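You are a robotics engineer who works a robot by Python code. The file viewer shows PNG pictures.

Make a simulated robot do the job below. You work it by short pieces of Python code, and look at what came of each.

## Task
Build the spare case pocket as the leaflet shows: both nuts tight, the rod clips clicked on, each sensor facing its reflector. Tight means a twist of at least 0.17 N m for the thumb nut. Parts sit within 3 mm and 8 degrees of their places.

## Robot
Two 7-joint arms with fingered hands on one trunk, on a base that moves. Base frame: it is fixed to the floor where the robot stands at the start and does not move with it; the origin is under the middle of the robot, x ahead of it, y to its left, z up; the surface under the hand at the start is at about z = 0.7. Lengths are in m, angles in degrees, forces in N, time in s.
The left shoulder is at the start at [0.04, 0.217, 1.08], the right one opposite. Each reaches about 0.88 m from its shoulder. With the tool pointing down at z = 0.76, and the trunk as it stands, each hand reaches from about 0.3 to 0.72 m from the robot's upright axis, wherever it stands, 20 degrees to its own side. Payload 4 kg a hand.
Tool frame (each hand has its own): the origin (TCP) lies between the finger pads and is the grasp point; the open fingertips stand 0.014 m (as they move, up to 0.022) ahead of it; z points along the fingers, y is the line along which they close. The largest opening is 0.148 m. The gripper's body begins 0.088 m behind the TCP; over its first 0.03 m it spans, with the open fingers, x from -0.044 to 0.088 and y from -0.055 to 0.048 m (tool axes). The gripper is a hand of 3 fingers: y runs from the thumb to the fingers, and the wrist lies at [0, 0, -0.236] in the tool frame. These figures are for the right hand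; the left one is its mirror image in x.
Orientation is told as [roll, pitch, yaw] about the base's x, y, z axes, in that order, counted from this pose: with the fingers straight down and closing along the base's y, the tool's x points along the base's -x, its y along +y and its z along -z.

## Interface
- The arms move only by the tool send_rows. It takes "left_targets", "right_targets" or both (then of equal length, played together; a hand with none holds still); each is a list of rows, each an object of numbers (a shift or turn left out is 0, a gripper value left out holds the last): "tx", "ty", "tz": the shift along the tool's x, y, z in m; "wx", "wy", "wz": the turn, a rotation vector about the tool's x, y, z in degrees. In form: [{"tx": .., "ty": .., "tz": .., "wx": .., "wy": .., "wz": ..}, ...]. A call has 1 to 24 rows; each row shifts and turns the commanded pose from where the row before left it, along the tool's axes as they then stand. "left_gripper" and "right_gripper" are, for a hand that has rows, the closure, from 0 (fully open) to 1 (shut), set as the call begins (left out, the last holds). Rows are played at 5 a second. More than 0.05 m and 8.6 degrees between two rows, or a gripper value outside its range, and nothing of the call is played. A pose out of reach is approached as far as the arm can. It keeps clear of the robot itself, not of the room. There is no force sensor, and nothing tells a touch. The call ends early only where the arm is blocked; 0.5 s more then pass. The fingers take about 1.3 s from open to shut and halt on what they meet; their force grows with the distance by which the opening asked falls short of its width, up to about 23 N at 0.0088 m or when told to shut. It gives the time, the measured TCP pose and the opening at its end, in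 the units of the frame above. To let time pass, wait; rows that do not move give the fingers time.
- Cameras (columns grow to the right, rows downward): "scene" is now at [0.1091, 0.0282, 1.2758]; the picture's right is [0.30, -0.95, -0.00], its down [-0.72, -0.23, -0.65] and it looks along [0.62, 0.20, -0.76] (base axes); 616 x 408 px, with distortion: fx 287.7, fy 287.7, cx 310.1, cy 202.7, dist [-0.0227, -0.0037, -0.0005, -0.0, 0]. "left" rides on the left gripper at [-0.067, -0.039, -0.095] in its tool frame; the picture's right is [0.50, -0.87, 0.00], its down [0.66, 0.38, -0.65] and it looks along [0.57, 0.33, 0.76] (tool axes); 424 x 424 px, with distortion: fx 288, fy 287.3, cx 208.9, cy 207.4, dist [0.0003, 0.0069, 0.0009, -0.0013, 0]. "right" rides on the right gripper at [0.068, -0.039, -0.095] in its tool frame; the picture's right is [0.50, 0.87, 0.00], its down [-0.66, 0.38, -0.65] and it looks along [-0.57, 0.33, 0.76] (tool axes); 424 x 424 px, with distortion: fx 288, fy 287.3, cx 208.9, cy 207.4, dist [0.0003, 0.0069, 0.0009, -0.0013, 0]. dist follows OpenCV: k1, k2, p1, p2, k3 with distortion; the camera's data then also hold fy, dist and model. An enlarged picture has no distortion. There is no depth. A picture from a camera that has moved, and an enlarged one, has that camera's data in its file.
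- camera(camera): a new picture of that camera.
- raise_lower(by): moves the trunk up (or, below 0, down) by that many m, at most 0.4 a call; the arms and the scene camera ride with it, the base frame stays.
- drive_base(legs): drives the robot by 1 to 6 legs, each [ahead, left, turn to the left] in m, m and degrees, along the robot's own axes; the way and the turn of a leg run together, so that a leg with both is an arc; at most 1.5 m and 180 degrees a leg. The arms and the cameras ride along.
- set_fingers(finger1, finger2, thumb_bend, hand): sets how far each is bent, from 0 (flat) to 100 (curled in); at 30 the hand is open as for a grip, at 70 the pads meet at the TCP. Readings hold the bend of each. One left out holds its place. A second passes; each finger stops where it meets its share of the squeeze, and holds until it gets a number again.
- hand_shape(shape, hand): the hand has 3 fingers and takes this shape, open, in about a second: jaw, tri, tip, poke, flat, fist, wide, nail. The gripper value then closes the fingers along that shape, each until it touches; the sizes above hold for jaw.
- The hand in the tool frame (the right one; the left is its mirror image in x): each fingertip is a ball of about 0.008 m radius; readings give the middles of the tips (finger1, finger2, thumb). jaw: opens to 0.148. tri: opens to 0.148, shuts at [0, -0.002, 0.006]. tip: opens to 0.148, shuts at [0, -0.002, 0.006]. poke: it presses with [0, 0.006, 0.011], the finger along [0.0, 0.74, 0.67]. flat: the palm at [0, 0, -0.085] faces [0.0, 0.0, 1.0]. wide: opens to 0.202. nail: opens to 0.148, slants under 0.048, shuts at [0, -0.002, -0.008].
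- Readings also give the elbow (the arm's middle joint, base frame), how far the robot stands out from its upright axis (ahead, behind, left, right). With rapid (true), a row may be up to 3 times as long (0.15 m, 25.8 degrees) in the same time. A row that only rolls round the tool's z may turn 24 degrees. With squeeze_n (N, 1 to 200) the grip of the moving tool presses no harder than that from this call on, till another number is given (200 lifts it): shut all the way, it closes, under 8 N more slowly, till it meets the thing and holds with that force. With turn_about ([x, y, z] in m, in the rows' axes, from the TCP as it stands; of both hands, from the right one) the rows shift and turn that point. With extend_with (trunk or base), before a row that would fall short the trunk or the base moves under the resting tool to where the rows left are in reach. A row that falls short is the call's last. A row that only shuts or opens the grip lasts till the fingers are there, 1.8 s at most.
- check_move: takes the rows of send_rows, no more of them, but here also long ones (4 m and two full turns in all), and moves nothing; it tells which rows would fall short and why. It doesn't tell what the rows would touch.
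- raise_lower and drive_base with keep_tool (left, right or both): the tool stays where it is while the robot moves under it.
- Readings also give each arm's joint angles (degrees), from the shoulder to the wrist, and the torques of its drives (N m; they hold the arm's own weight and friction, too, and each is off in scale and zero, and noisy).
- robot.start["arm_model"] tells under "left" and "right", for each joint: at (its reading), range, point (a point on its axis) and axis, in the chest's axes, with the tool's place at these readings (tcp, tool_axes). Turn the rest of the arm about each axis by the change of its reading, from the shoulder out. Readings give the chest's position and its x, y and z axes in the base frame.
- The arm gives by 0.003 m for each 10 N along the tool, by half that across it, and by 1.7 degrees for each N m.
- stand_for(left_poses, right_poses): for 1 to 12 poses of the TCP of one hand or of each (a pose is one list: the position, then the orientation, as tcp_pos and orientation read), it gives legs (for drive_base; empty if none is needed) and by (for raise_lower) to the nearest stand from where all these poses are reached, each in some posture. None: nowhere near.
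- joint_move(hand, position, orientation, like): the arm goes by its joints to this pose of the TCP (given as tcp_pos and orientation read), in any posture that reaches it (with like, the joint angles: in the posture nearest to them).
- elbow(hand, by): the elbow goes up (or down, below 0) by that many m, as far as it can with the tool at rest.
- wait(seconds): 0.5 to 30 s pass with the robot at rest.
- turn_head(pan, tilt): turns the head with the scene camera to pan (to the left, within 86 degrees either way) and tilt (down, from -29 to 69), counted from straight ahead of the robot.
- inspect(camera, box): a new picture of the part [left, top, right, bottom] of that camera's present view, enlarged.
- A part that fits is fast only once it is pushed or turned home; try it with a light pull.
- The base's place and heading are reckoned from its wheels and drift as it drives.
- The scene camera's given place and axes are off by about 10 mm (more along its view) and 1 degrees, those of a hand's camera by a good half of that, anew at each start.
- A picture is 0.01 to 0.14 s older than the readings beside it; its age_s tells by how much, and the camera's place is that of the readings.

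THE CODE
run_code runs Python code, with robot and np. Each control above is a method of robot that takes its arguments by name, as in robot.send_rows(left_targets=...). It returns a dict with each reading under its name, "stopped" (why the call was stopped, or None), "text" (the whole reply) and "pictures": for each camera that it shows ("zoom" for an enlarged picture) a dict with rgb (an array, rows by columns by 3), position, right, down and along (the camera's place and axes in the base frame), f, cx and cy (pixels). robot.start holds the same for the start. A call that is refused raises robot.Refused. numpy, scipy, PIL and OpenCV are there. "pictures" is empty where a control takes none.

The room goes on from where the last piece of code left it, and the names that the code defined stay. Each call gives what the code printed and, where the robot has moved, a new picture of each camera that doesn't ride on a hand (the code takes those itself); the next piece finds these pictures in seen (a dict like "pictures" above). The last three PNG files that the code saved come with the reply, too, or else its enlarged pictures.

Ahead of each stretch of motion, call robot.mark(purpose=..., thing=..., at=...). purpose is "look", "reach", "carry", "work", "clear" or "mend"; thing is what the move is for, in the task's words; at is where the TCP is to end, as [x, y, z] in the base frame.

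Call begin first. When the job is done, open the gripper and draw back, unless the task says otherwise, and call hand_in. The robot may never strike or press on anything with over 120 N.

Request:
begin()

```text
The code runs in /workdir/runs/start0.
time: 0.0
left_tcp_pos: [0.3678, 0.2653, 1.0504]
left_orientation: [-0.2, 0.1, 0.0]
left_width: 0.1475
left_shape: jaw
left_bend: [30.0, 30.0, 30.0]
left_fingertips: [[-0.0712, 0.0413, 0.0063], [0.0709, 0.0413, 0.0054], [0.0002, -0.0815, 0.0057]]
left_joint angles: [117.0, 54.9, -82.0, 118.7, -113.2, 137.7, -72.6]
left_joint torques: [11.88, -4.5, 6.19, -2.46, 0.01, 0.06, -0.01]
left_elbow: [0.2473, 0.4984, 1.1922]
right_tcp_pos: [0.4518, -0.0289, 0.9979]
right_orientation: [-0.1, 0.1, -0.1]
right_width: 0.1478
right_shape: jaw
right_bend: [30.0, 30.0, 30.0]
right_fingertips: [[0.071, 0.0415, 0.006], [-0.0713, 0.04, 0.0056], [0.0002, -0.0823, 0.0064]]
right_joint angles: [107.6, 17.4, -85.2, 97.4, -113.2, 120.4, 131.0]
right_joint torques: [15.81, 0.53, 6.08, -1.57, -0.04, -0.02, -0.05]
right_elbow: [0.3786, -0.2963, 1.1913]
trunk travel left (down, up): [-0.25, 0.256]
robot x, y, heading: [-0.0006, -0.0015, 0.0]
stands out: [0.534, 0.276, 0.567, 0.355]
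chest position: [0.0047, 0.0015, 1.079]
chest axes: [[1.0, 0.0, -0.0043], [0.0, 1.0, -0.0011], [0.0043, 0.0011, 1.0]]
head pan, tilt: [17.7, 49.0]
at 0 s; pictures: scene
```

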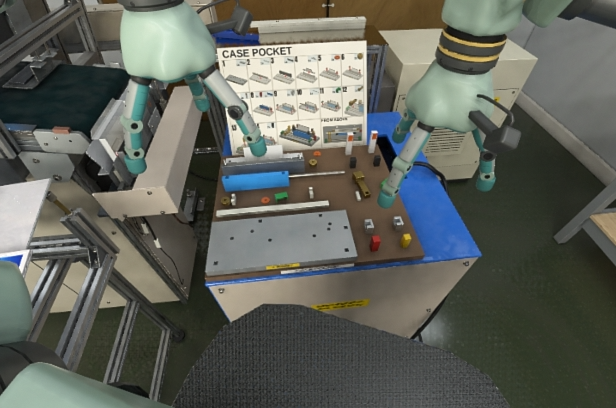

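```python
from PIL import Image
import os
print(robot.start.keys())
print(robot.start['arm_model'])
def save(p,name,scale=1):
    im=Image.fromarray(p['rgb'])
    if scale!=1: im=im.resize((int(im.width*scale),int(im.height*scale)),Image.LANCZOS)
    im.save(name)
r=robot.inspect(camera='scene',box=[212,38,372,155]); z=r['pictures']['zoom']; save(z,'a.png'); print(z['rgb'].shape, {k:v for k,v in z.items() if k!='rgb'})
r=robot.inspect(camera='scene',box=[200,130,430,285]); z=r['pictures']['zoom']; save(z,'b.png'); print(z['rgb'].shape)
```

```text
dict_keys(['stopped', 'text', 'time', 'left_tcp_pos', 'left_orientation', 'left_width', 'left_shape', 'left_bend', 'left_fingertips', 'left_joint angles', 'left_joint torques', 'left_elbow', 'right_tcp_pos', 'right_orientation', 'right_width', 'right_shape', 'right_bend', 'right_fingertips', 'right_joint angles', 'right_joint torques', 'right_elbow', 'trunk travel left (down, up)', 'robot x, y, heading', 'stands out', 'chest position', 'chest axes', 'head pan, tilt', 'pictures', 'arm_model'])
{'left': {'at': [116.98, 54.87, -82.02, 118.68, -113.18, 137.67, -72.64], 'range': [[-66.0, 170.0], [-23.0, 147.0], [-147.0, 147.0], [2.0, 144.0], [-164.0, 164.0], [-164.0, 164.0], [-172.0, 172.0]], 'point': [[0.0354, 0.1452, 0.0011], [0.0354, 0.2153, 0.0012], [0.0915, 0.3049, 0.0302], [0.242, 0.4968, 0.1125], [0.2944, 0.4307, 0.1538], [0.3568, 0.2621, 0.2116], [0.3572, 0.2621, 0.1566]], 'axis': [[0.0, -1.0, -0.0011], [-0.4574, -0.001, 0.8893], [-0.5117, -0.8176, -0.2641], [0.554, -0.0789, -0.8288], [-0.3306, 0.8928, -0.306], [0.254, 0.8265, 0.5024], [-0.007, -0.0005, 1.0]], 'slides': [False, False, False, False, False, False, False], 'tcp': [0.3585, 0.2622, -0.0241], 'tool_axes': [[-1.0, -0.0011, -0.007], [-0.0011, 1.0, 0.0005], [0.007,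 0.0005, -1.0]]}, 'right': {'at': [107.57, 17.37, -85.23, 97.42, -113.19, 120.37, 130.96], 'range': [[-66.0, 170.0], [-23.0, 147.0], [-147.0, 147.0], [2.0, 144.0], [-164.0, 164.0], [-164.0, 164.0], [-172.0, 172.0]], 'point': [[0.0354, -0.1476, 0.0008], [0.0354, -0.2178, 0.0007], [0.135, -0.2505, 0.0327], [0.375, -0.2983, 0.1124], [0.4154, -0.2163, 0.1335], [0.4415, -0.0309, 0.1584], [0.4419, -0.0308, 0.1034]], 'axis': [[0.0, -1.0, -0.0011], [0.3059, 0.0011, -0.9521], [0.9087, -0.2988, 0.2916], [-0.3285, -0.0804, 0.9411], [0.1382, 0.9816, 0.1321], [-0.5626, 0.6564, -0.5026], [0.0069, 0.0023, -1.0]], 'slides': [False, False, False, False, False, False, False], 'tcp': [0.4431, -0.0304, -0.0772], 'tool_axes': [[-1.0, 0.0024, -0.0069], [0.0024, 1.0, 0.0023], [0.0069, 0.0023, -1.0]]}}
(411, 616, 3) {'position': array([0.1091, 0.0282, 1.2758]), 'right': array([ 3.044e-01, -9.526e-01, -2.000e-04]), 'down': array([-0.7218, -0.2305, -0.6526]), 'along': array([ 0.6216,  0.1988, -0.7577]), 'f': 995.6, 'cx': 371.3, 'cy': 575.6, 'age_s': 0.034}
(411, 616, 3)
at 0 s; pictures: a.png, b.png
```

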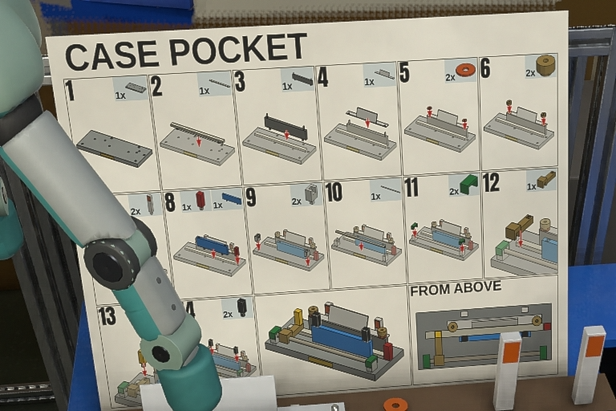

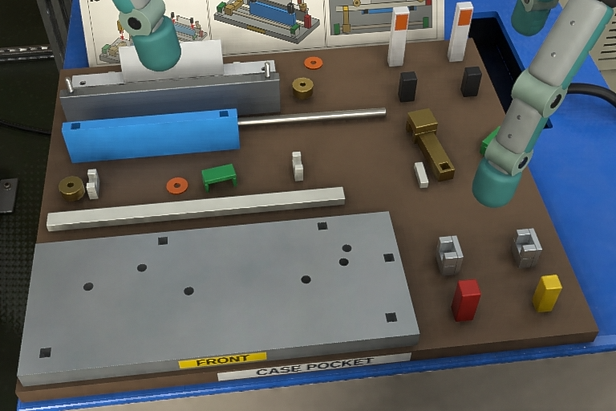

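```python
def zoom(cam,box,name=None,scale=1):
    r=robot.inspect(camera=cam,box=box); z=r['pictures']['zoom']
    if name: save(z,name,scale)
    return z
zoom('scene',[222,55,297,105],'a.png',2)
zoom('scene',[292,52,367,102],'b.png',2)
zoom('scene',[226,85,301,135],'c.png',2)
```

```text
at 0 s; pictures: a.png, b.png, c.png
```

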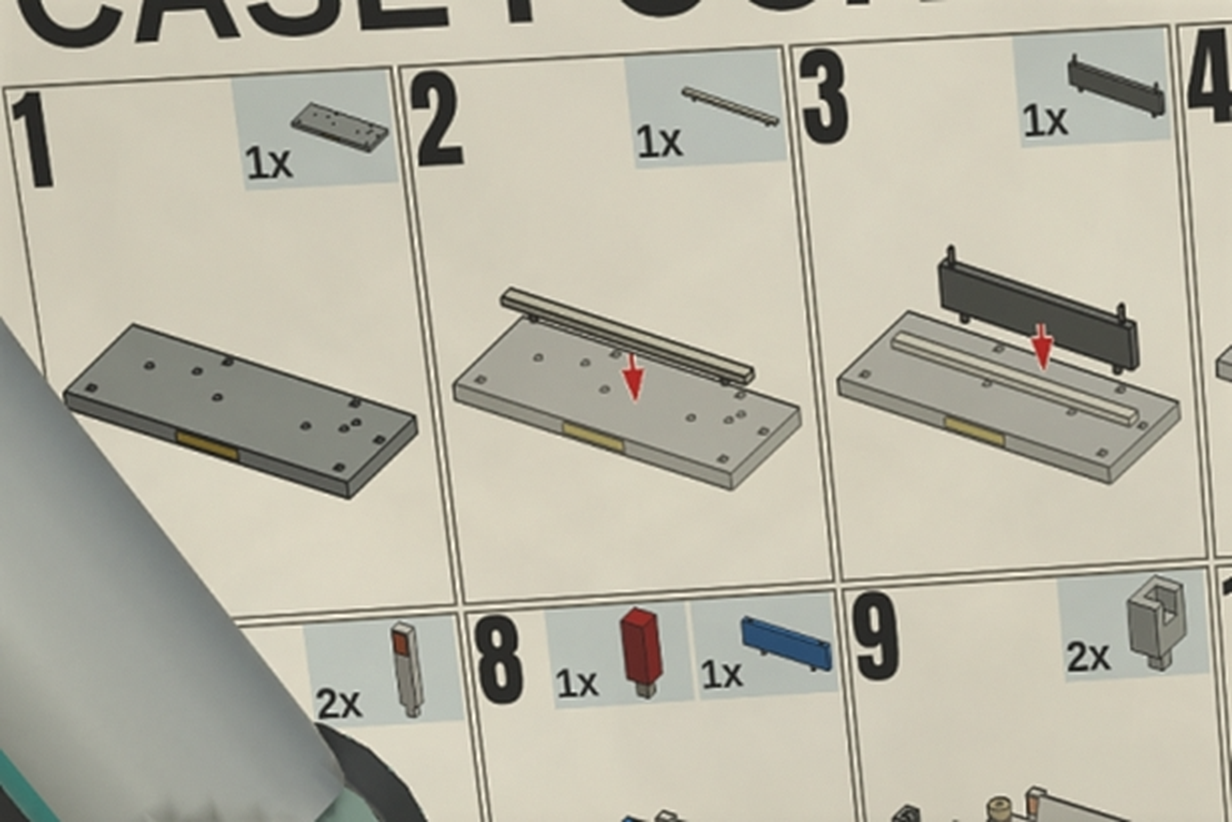

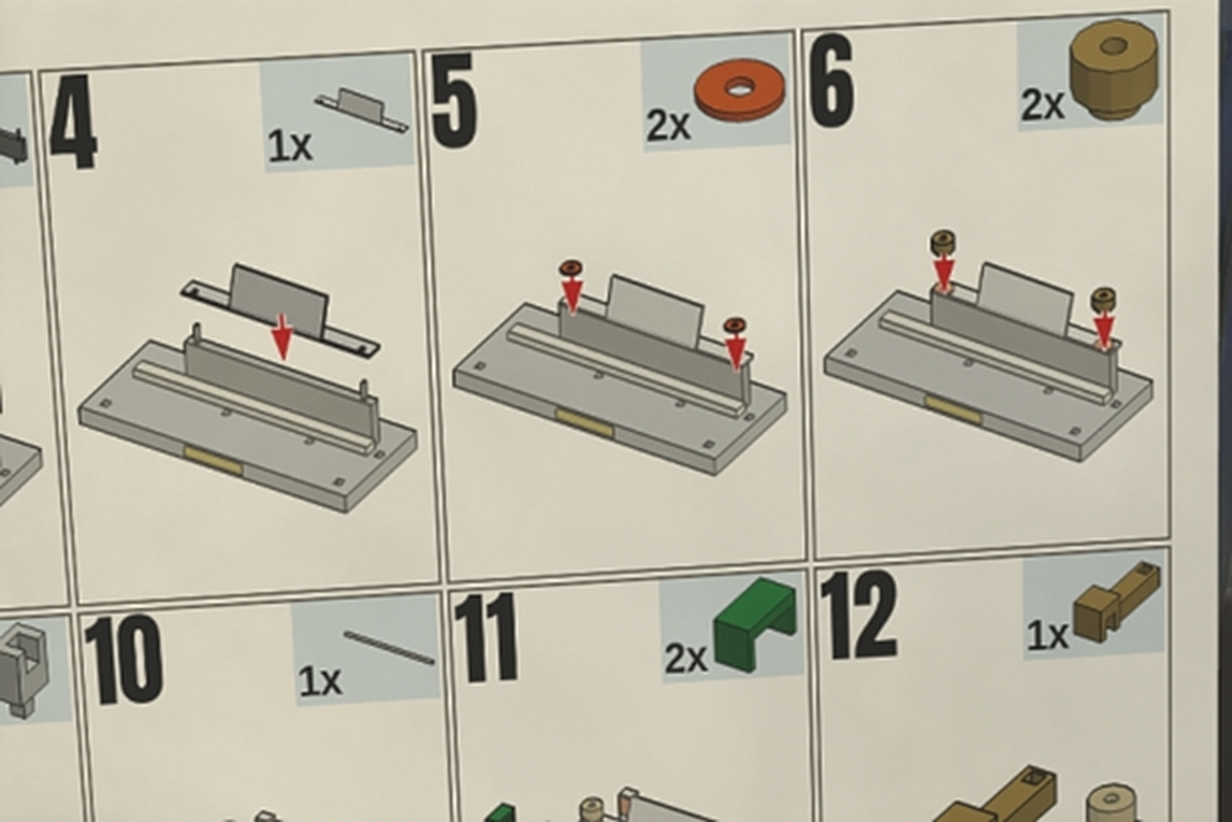

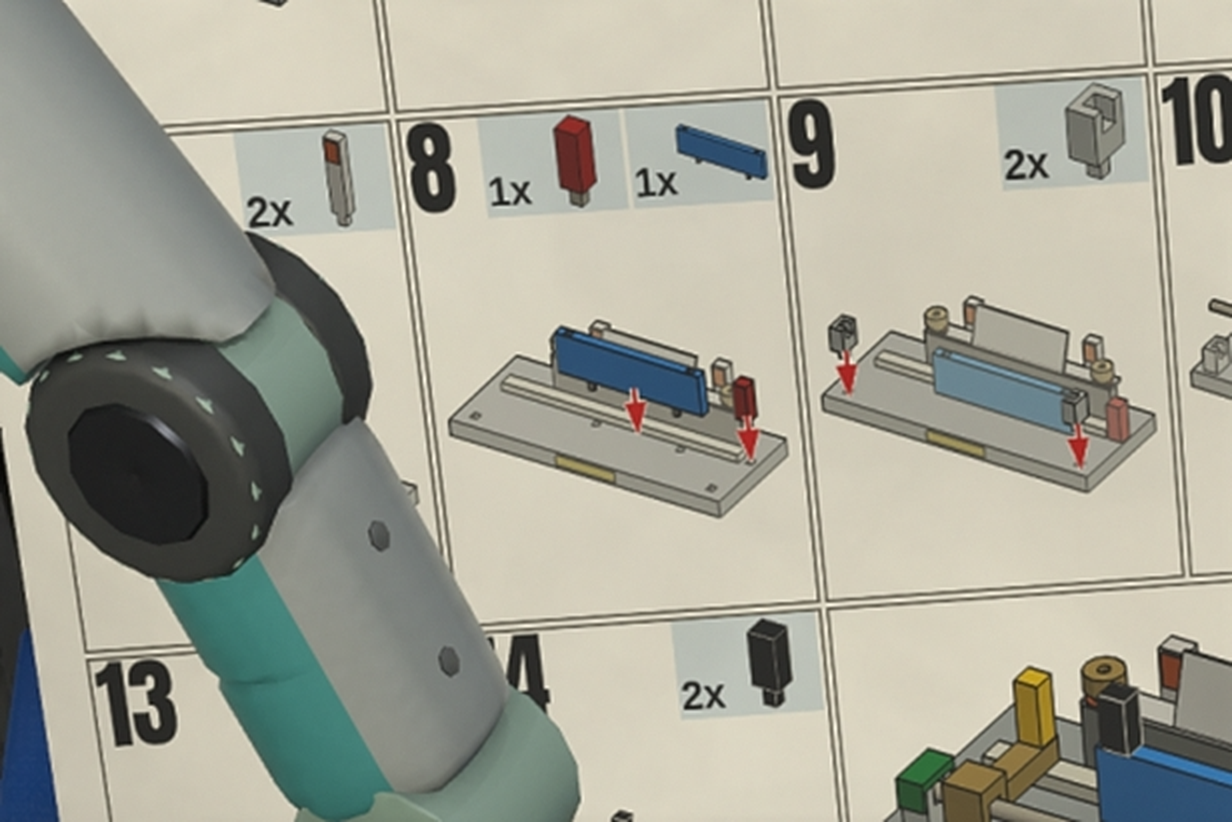

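```python
zoom('scene',[292,85,367,135],'a.png',2)
zoom('scene',[270,110,330,150],'b.png',2)
zoom('scene',[312,112,372,152],'c.png',2)
```

```text
at 0 s; pictures: a.png, b.png, c.png
```

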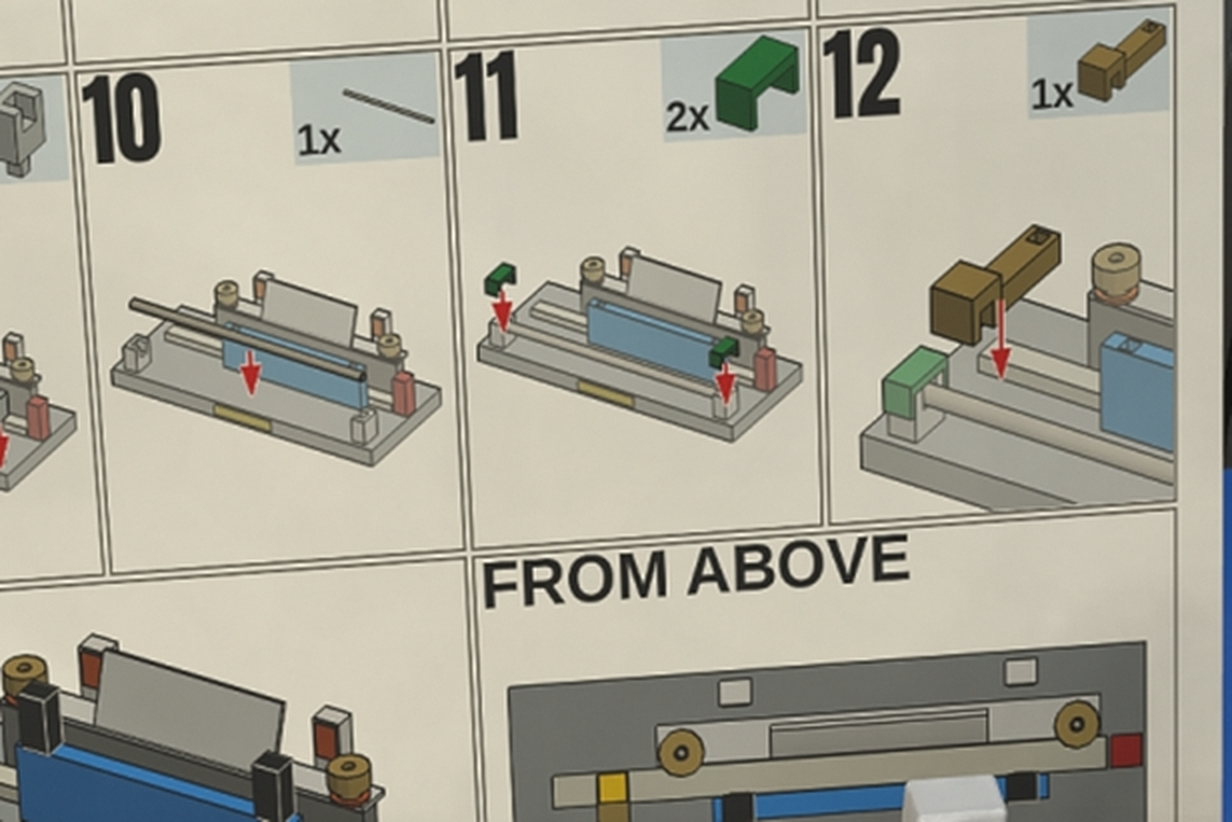

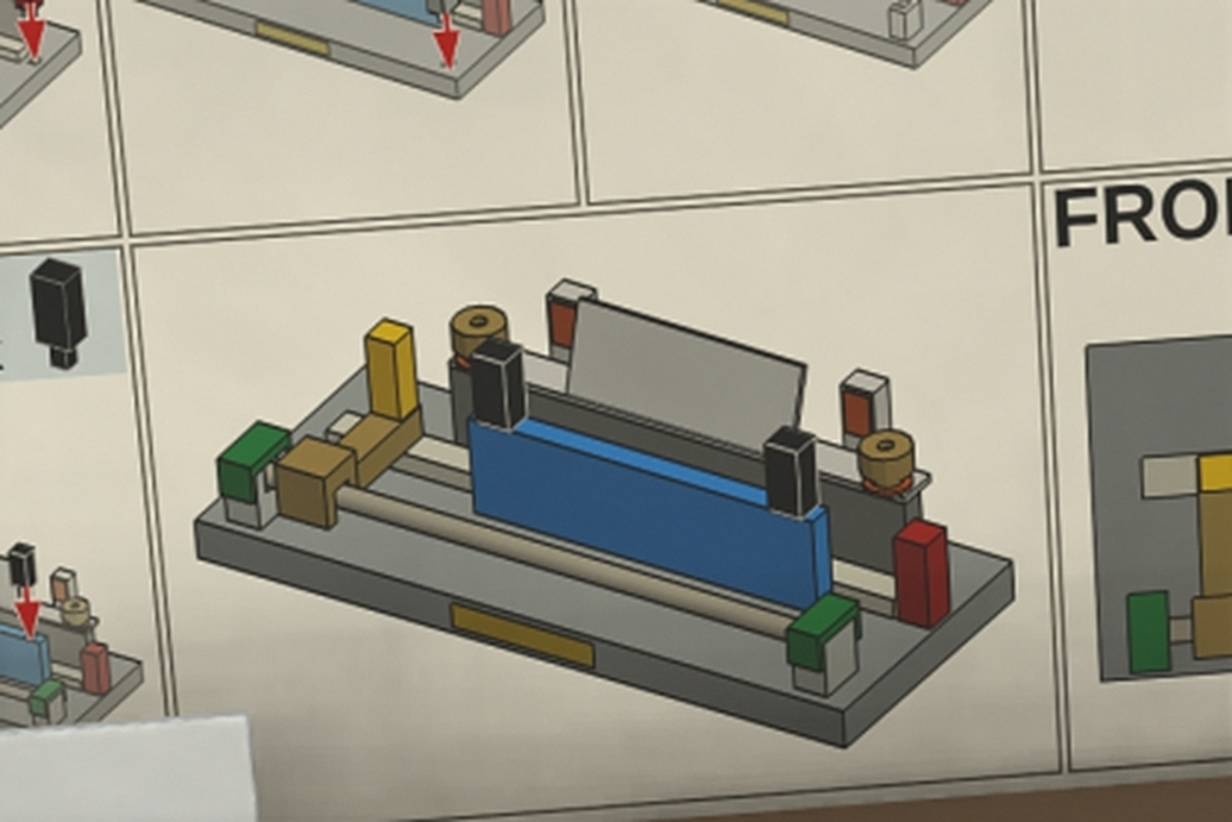

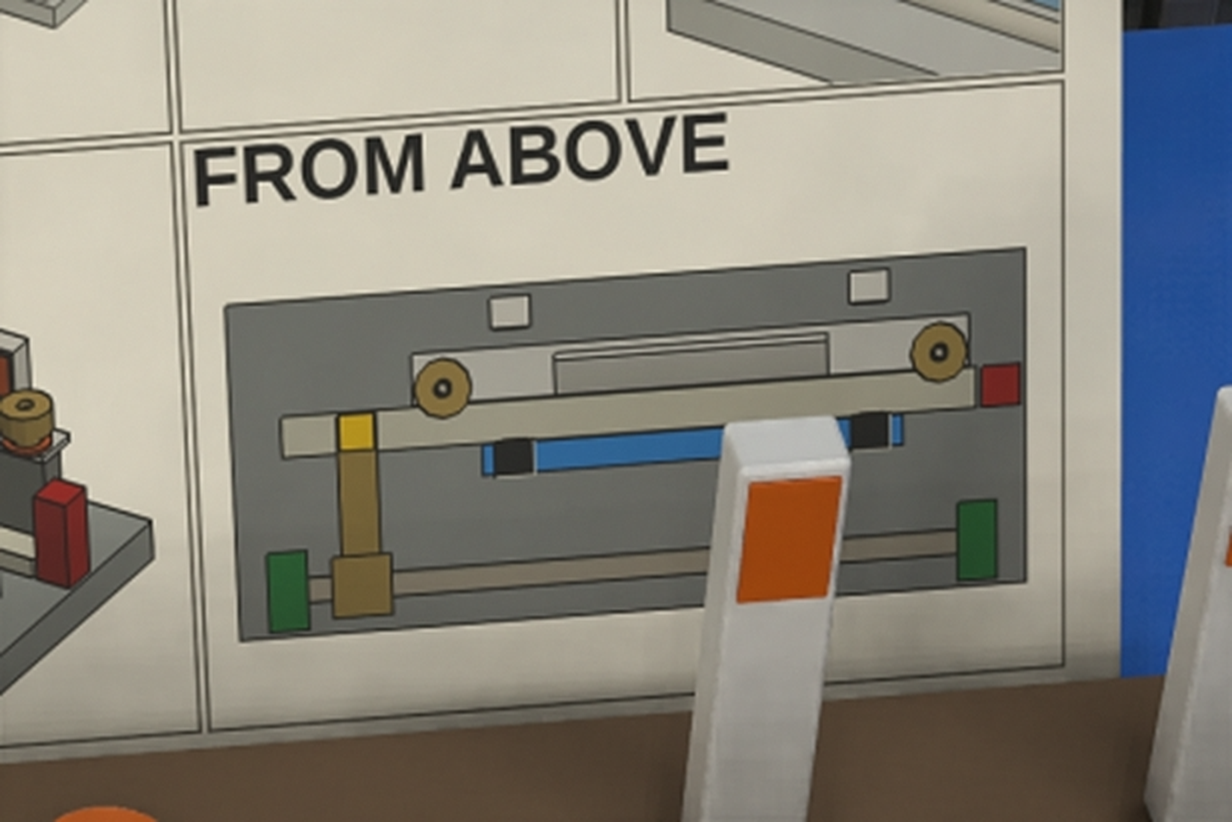

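```python
L0=robot.camera(camera='left')['pictures']['left']; R0=robot.camera(camera='right')['pictures']['right']
save(L0,'a.png',2); save(R0,'b.png',2)
for p in (L0,R0): print({k:v for k,v in p.items() if k!='rgb'})
S0=robot.camera(camera='scene')['pictures']['scene']; print({k:v for k,v in S0.items() if k!='rgb'}); save(S0,'c.png',2)
```

```text
{'position': array([0.4344, 0.2256, 1.1451]), 'right': array([-0.4985, -0.8669,  0.0027]), 'down': array([-0.6553,  0.3789,  0.6536]), 'along': array([-0.5676,  0.3241, -0.7568]), 'f': 288.0, 'cx': 208.9, 'cy': 207.4, 'fy': 287.3, 'dist': array([ 0.0003,  0.0069,  0.0009, -0.0013,  0.    ]), 'model': 'radial', 'age_s': 0.044}
{'position': array([ 0.3848, -0.0671,  1.0931]), 'right': array([-4.965e-01,  8.680e-01,  8.000e-04]), 'down': array([0.6583, 0.376 , 0.6521]), 'along': array([ 0.5657,  0.3242, -0.7581]), 'f': 288.0, 'cx': 208.9, 'cy': 207.4, 'fy': 287.3, 'dist': array([ 0.0003,  0.0069,  0.0009, -0.0013,  0.    ]), 'model': 'radial', 'age_s': 0.035}
{'position': array([0.1091, 0.0282, 1.2758]), 'right': array([ 3.044e-01, -9.526e-01, -2.000e-04]), 'down': array([-0.7218, -0.2305, -0.6526]), 'along': array([ 0.6216,  0.1988, -0.7577]), 'f': 287.7, 'cx': 310.1, 'cy': 202.7, 'fy': 287.7, 'dist': array([-0.0227, -0.0037, -0.0005, -0.    ,  0.    ]), 'model': 'radial', 'age_s': 0.034}
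at 0 s; pictures: a.png, b.png, c.png
```

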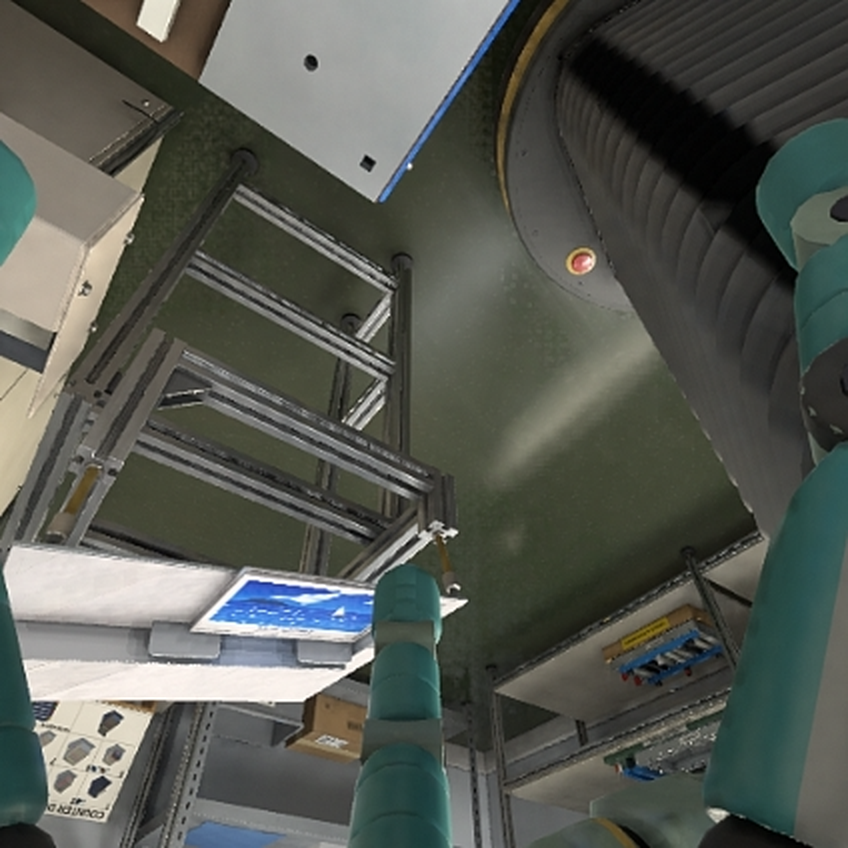

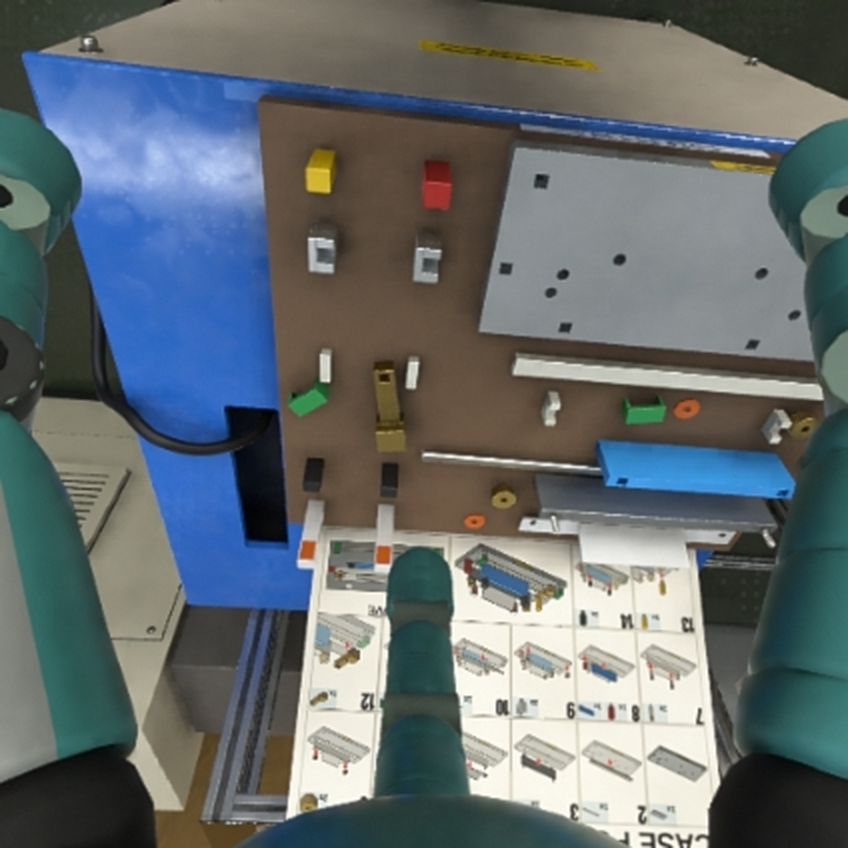

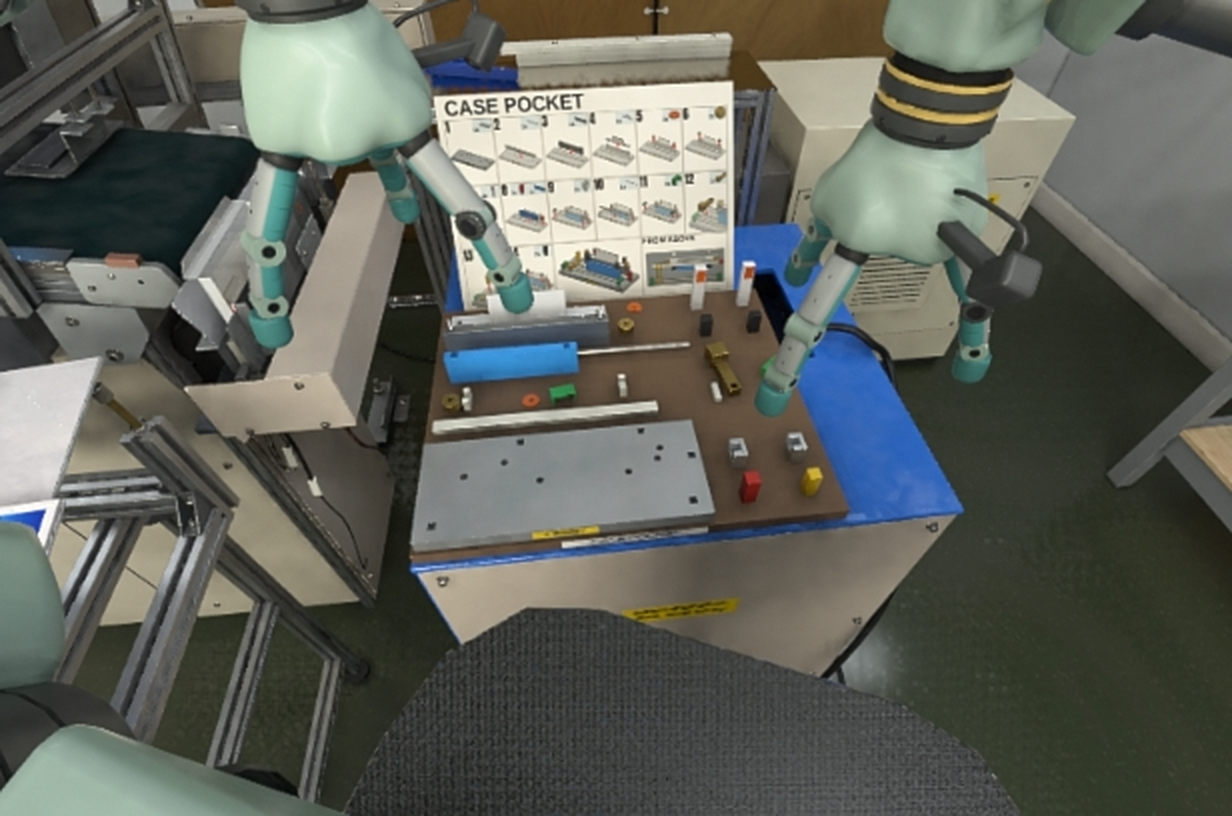

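```python
zA=zoom('scene',[212,140,314,208],'a.png',2)
zB=zoom('scene',[300,125,402,193],'b.png',2)
zC=zoom('scene',[335,190,437,258],'c.png',2)
for p in (zA,zB,zC): print({k:v for k,v in p.items() if k!='rgb'})
```

```text
{'position': array([0.1091, 0.0282, 1.2758]), 'right': array([ 3.044e-01, -9.526e-01, -2.000e-04]), 'down': array([-0.7218, -0.2305, -0.6526]), 'along': array([ 0.6216,  0.1988, -0.7577]), 'f': 1732.3, 'cx': 592.6, 'cy': 378.4, 'age_s': 0.034}
{'position': array([0.1091, 0.0282, 1.2758]), 'right': array([ 3.044e-01, -9.526e-01, -2.000e-04]), 'down': array([-0.7218, -0.2305, -0.6526]), 'along': array([ 0.6216,  0.1988, -0.7577]), 'f': 1730.2, 'cx': 60.9, 'cy': 469.1, 'age_s': 0.034}
{'position': array([0.1091, 0.0282, 1.2758]), 'right': array([ 3.044e-01, -9.526e-01, -2.000e-04]), 'down': array([-0.7218, -0.2305, -0.6526]), 'along': array([ 0.6216,  0.1988, -0.7577]), 'f': 1725.0, 'cx': -149.3, 'cy': 76.7, 'age_s': 0.034}
at 0 s; pictures: a.png, b.png, c.png
```

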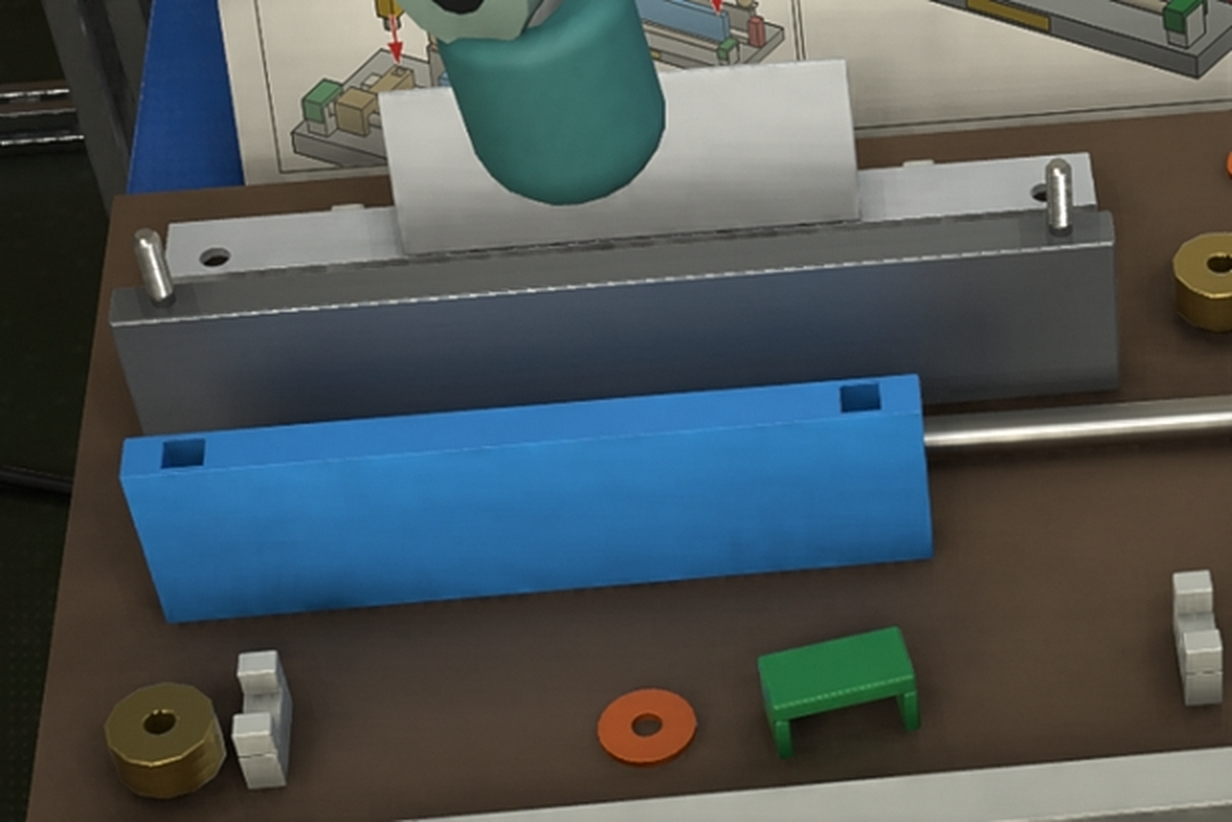

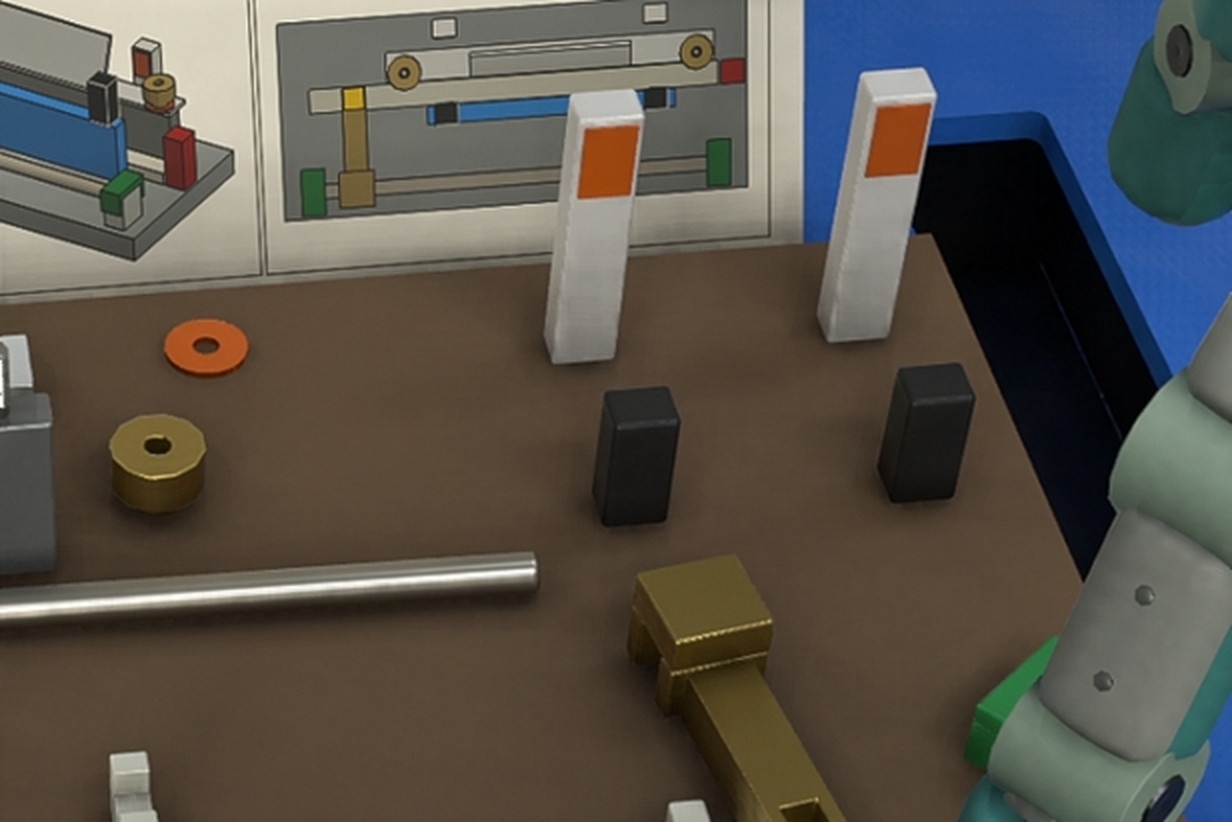

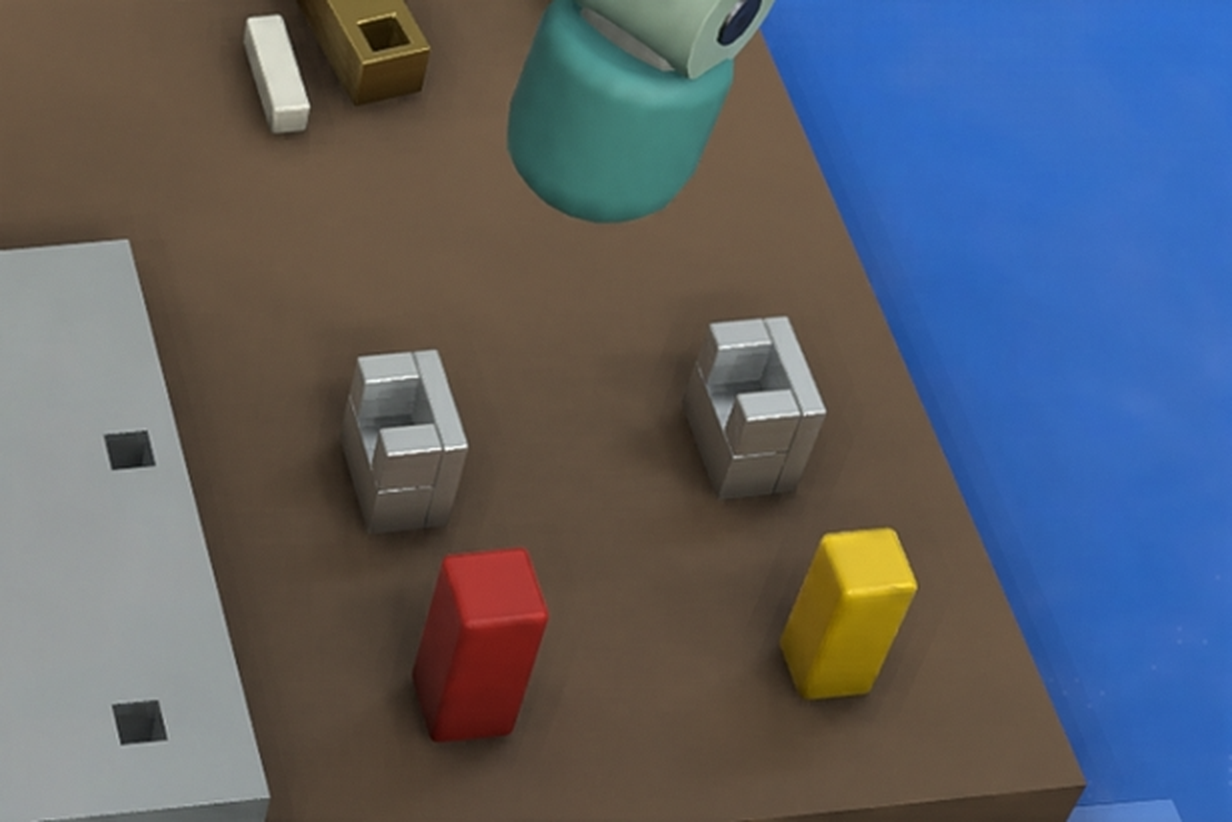

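```python
def saver(p,name,scale=2,rot=180):
    im=Image.fromarray(p['rgb']).rotate(rot,expand=True)
    im=im.resize((int(im.width*scale),int(im.height*scale)),Image.LANCZOS); im.save(name)
z=zoom('right',[285,270,360,345]); saver(z,'a.png',2.5); print(z['rgb'].shape)
z=zoom('right',[250,185,400,295]); saver(z,'b.png',2.5)
z=zoom('right',[130,160,270,300]); saver(z,'c.png',2.5)
```

```text
(424, 424, 3)
at 0 s; pictures: a.png, b.png, c.png
```

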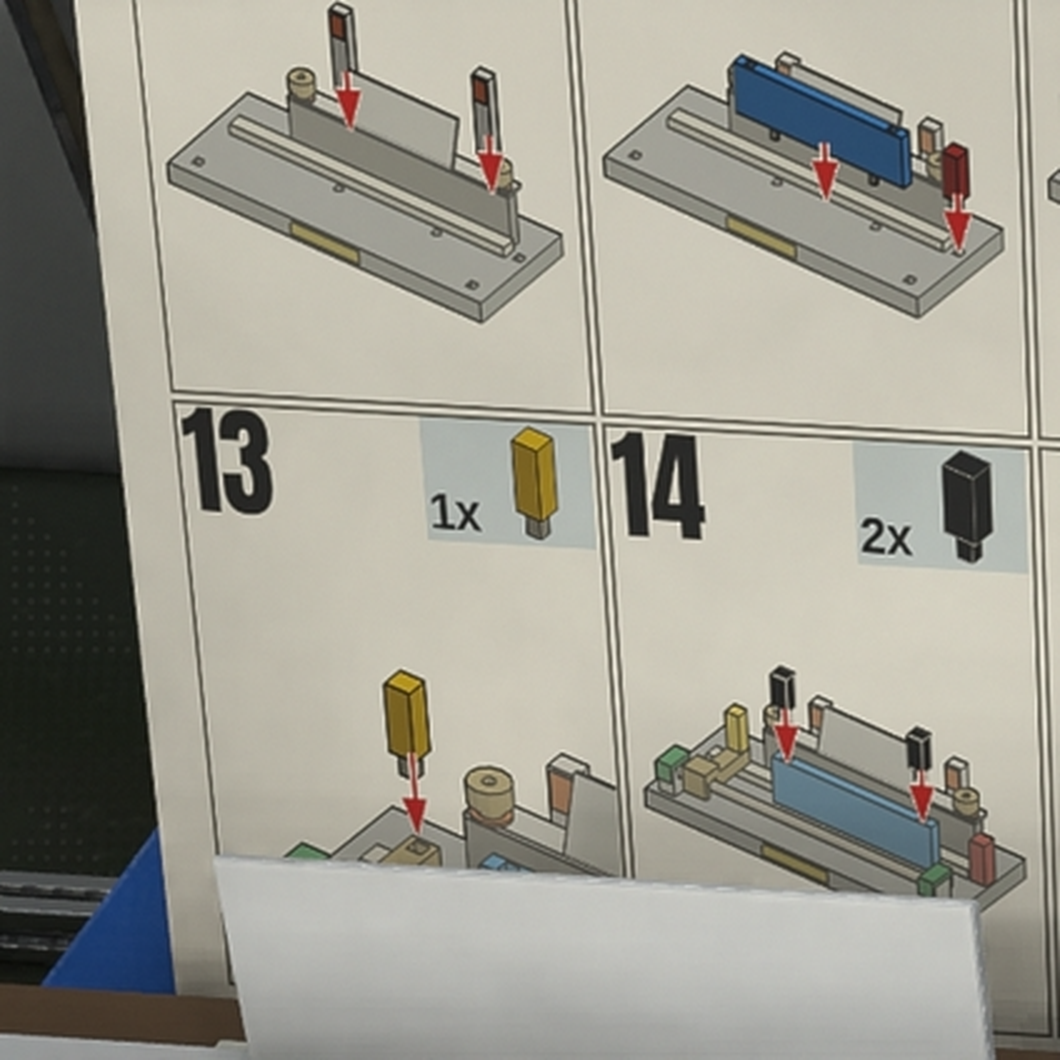

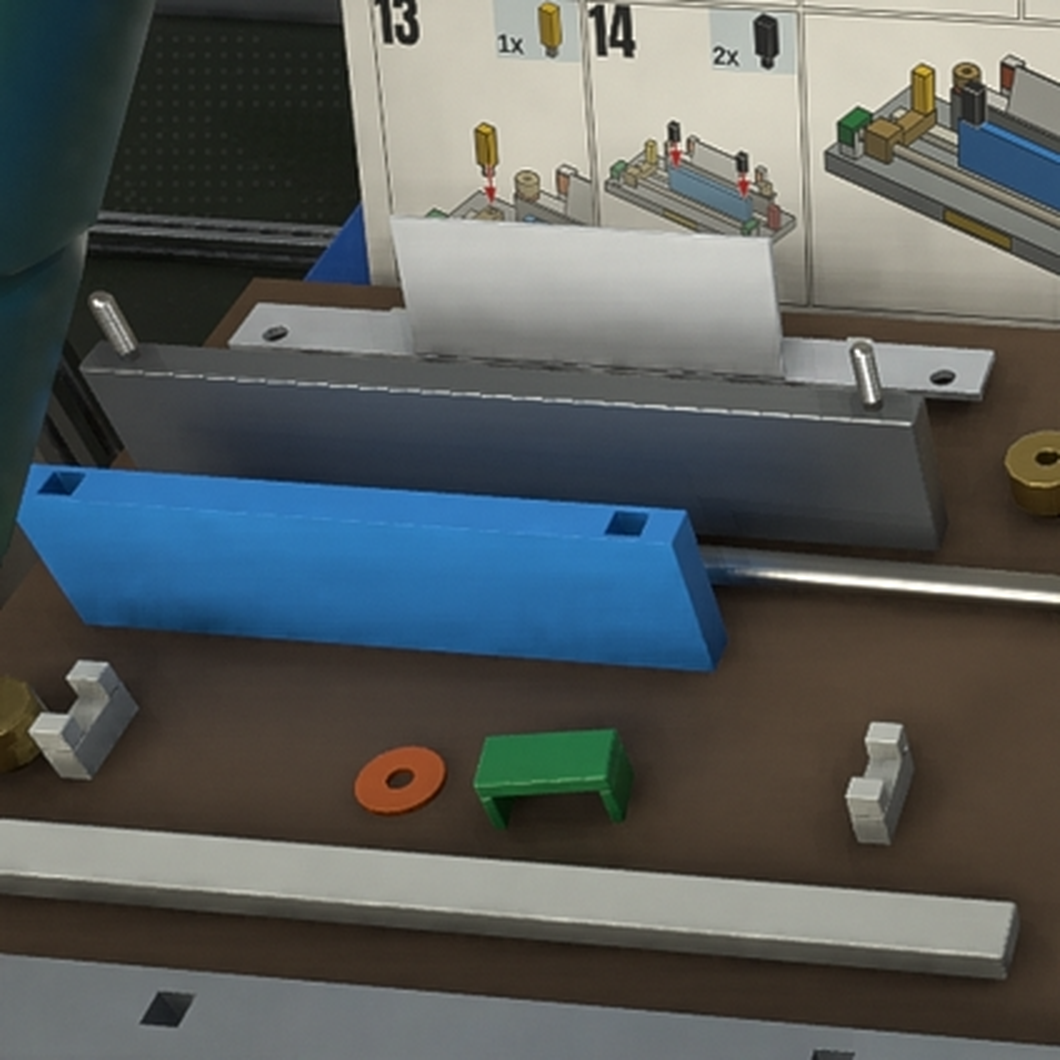

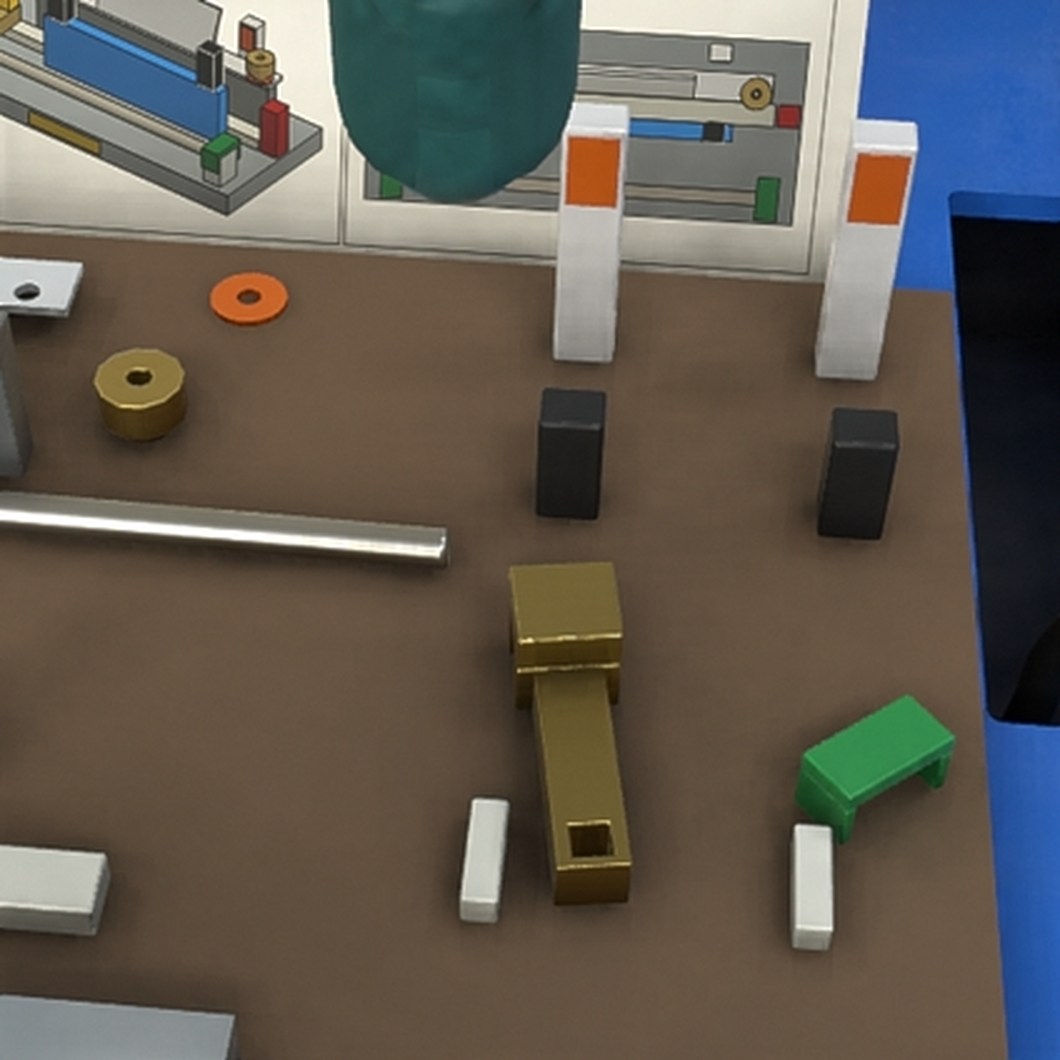

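```python
import cv2, pickle
from scipy.spatial.transform import Rotation as Rot
from scipy.optimize import least_squares
from PIL import ImageDraw
np.set_printoptions(precision=4,suppress=True,linewidth=160)
R0tool=np.diag([-1.,1.,-1.])
def ori2R(o): return Rot.from_euler('xyz',o,degrees=True).as_matrix()@R0tool
def R2ori(R): return Rot.from_matrix(R@R0tool.T).as_euler('xyz',degrees=True)
def camR(p):
    M=np.array([p['right'],p['down'],p['along']]).T
    U,_,Vt=np.linalg.svd(M); return U@Vt
def ray0(p,u,v):
    if 'dist' in p:
        K=np.array([[p['f'],0,p['cx']],[0,p.get('fy',p['f']),p['cy']],[0,0,1.]])
        x,y=cv2.undistortPoints(np.array([[[u,v]]],float),K,np.array(p['dist'],float))[0,0]
    else: x,y=(u-p['cx'])/p['f'],(v-p['cy'])/p['f']
    return np.array([x,y,1.])
def ray(p,u,v):
    d=camR(p)@ray0(p,u,v); return np.array(p['position']),d/np.linalg.norm(d)
def tri(rays):
    A=np.zeros((3,3));b=np.zeros(3)
    for o,d in rays:
        M=np.eye(3)-np.outer(d,d);A+=M;b+=M@o
    X=np.linalg.solve(A,b)
    return X,[np.linalg.norm(np.cross(X-o,d)) for o,d in rays]
pts={'hFR':((693,499),(541,181)),'hR':((691,454),(505,268)),'hBR':((641,430),(565,327)),'hBL':((520,442),(752,344)),'cBR':((692,421),(479,331)),'blueR':((567,345),(623,481)),'red':((752,477),(437,196))}
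for k,(a,b) in pts.items():
    print(k,*tri([ray(S0,a[0]/2-.25,a[1]/2-.25),ray(R0,b[0]/2-.25,b[1]/2-.25)]))
zD=zoom('scene',[200,205,302,283],'a.png',2)
zE=zoom('scene',[270,198,372,276],'b.png',2)
zF=zoom('right',[230,50,400,220],'c.png',2.5)
```

```text
hFR [0.4505 0.0557 0.7351] [np.float64(0.001824888452848866), np.float64(0.0018248884528488307)]
hR [0.5088 0.071  0.7344] [np.float64(0.0010429562413534525), np.float64(0.0010429562413534182)]
hBR [0.5254 0.1361 0.7342] [np.float64(0.0008608452966323114), np.float64(0.00086084529663241)]
hBL [0.4684 0.2697 0.7295] [np.float64(0.0016252667605758501), np.float64(0.001625266760576025)]
cBR [0.5569 0.0816 0.7367] [np.float64(0.002201205928585963), np.float64(0.002201205928586079)]
blueR [0.6108 0.2621 0.7601] [np.float64(0.00021523828364872997), np.float64(0.00021523828364852345)]
red [0.4828 0.0006 0.7574] [np.float64(0.0022428095048365733), np.float64(0.0022428095048364666)]
at 0 s; pictures: a.png, b.png, c.png
```

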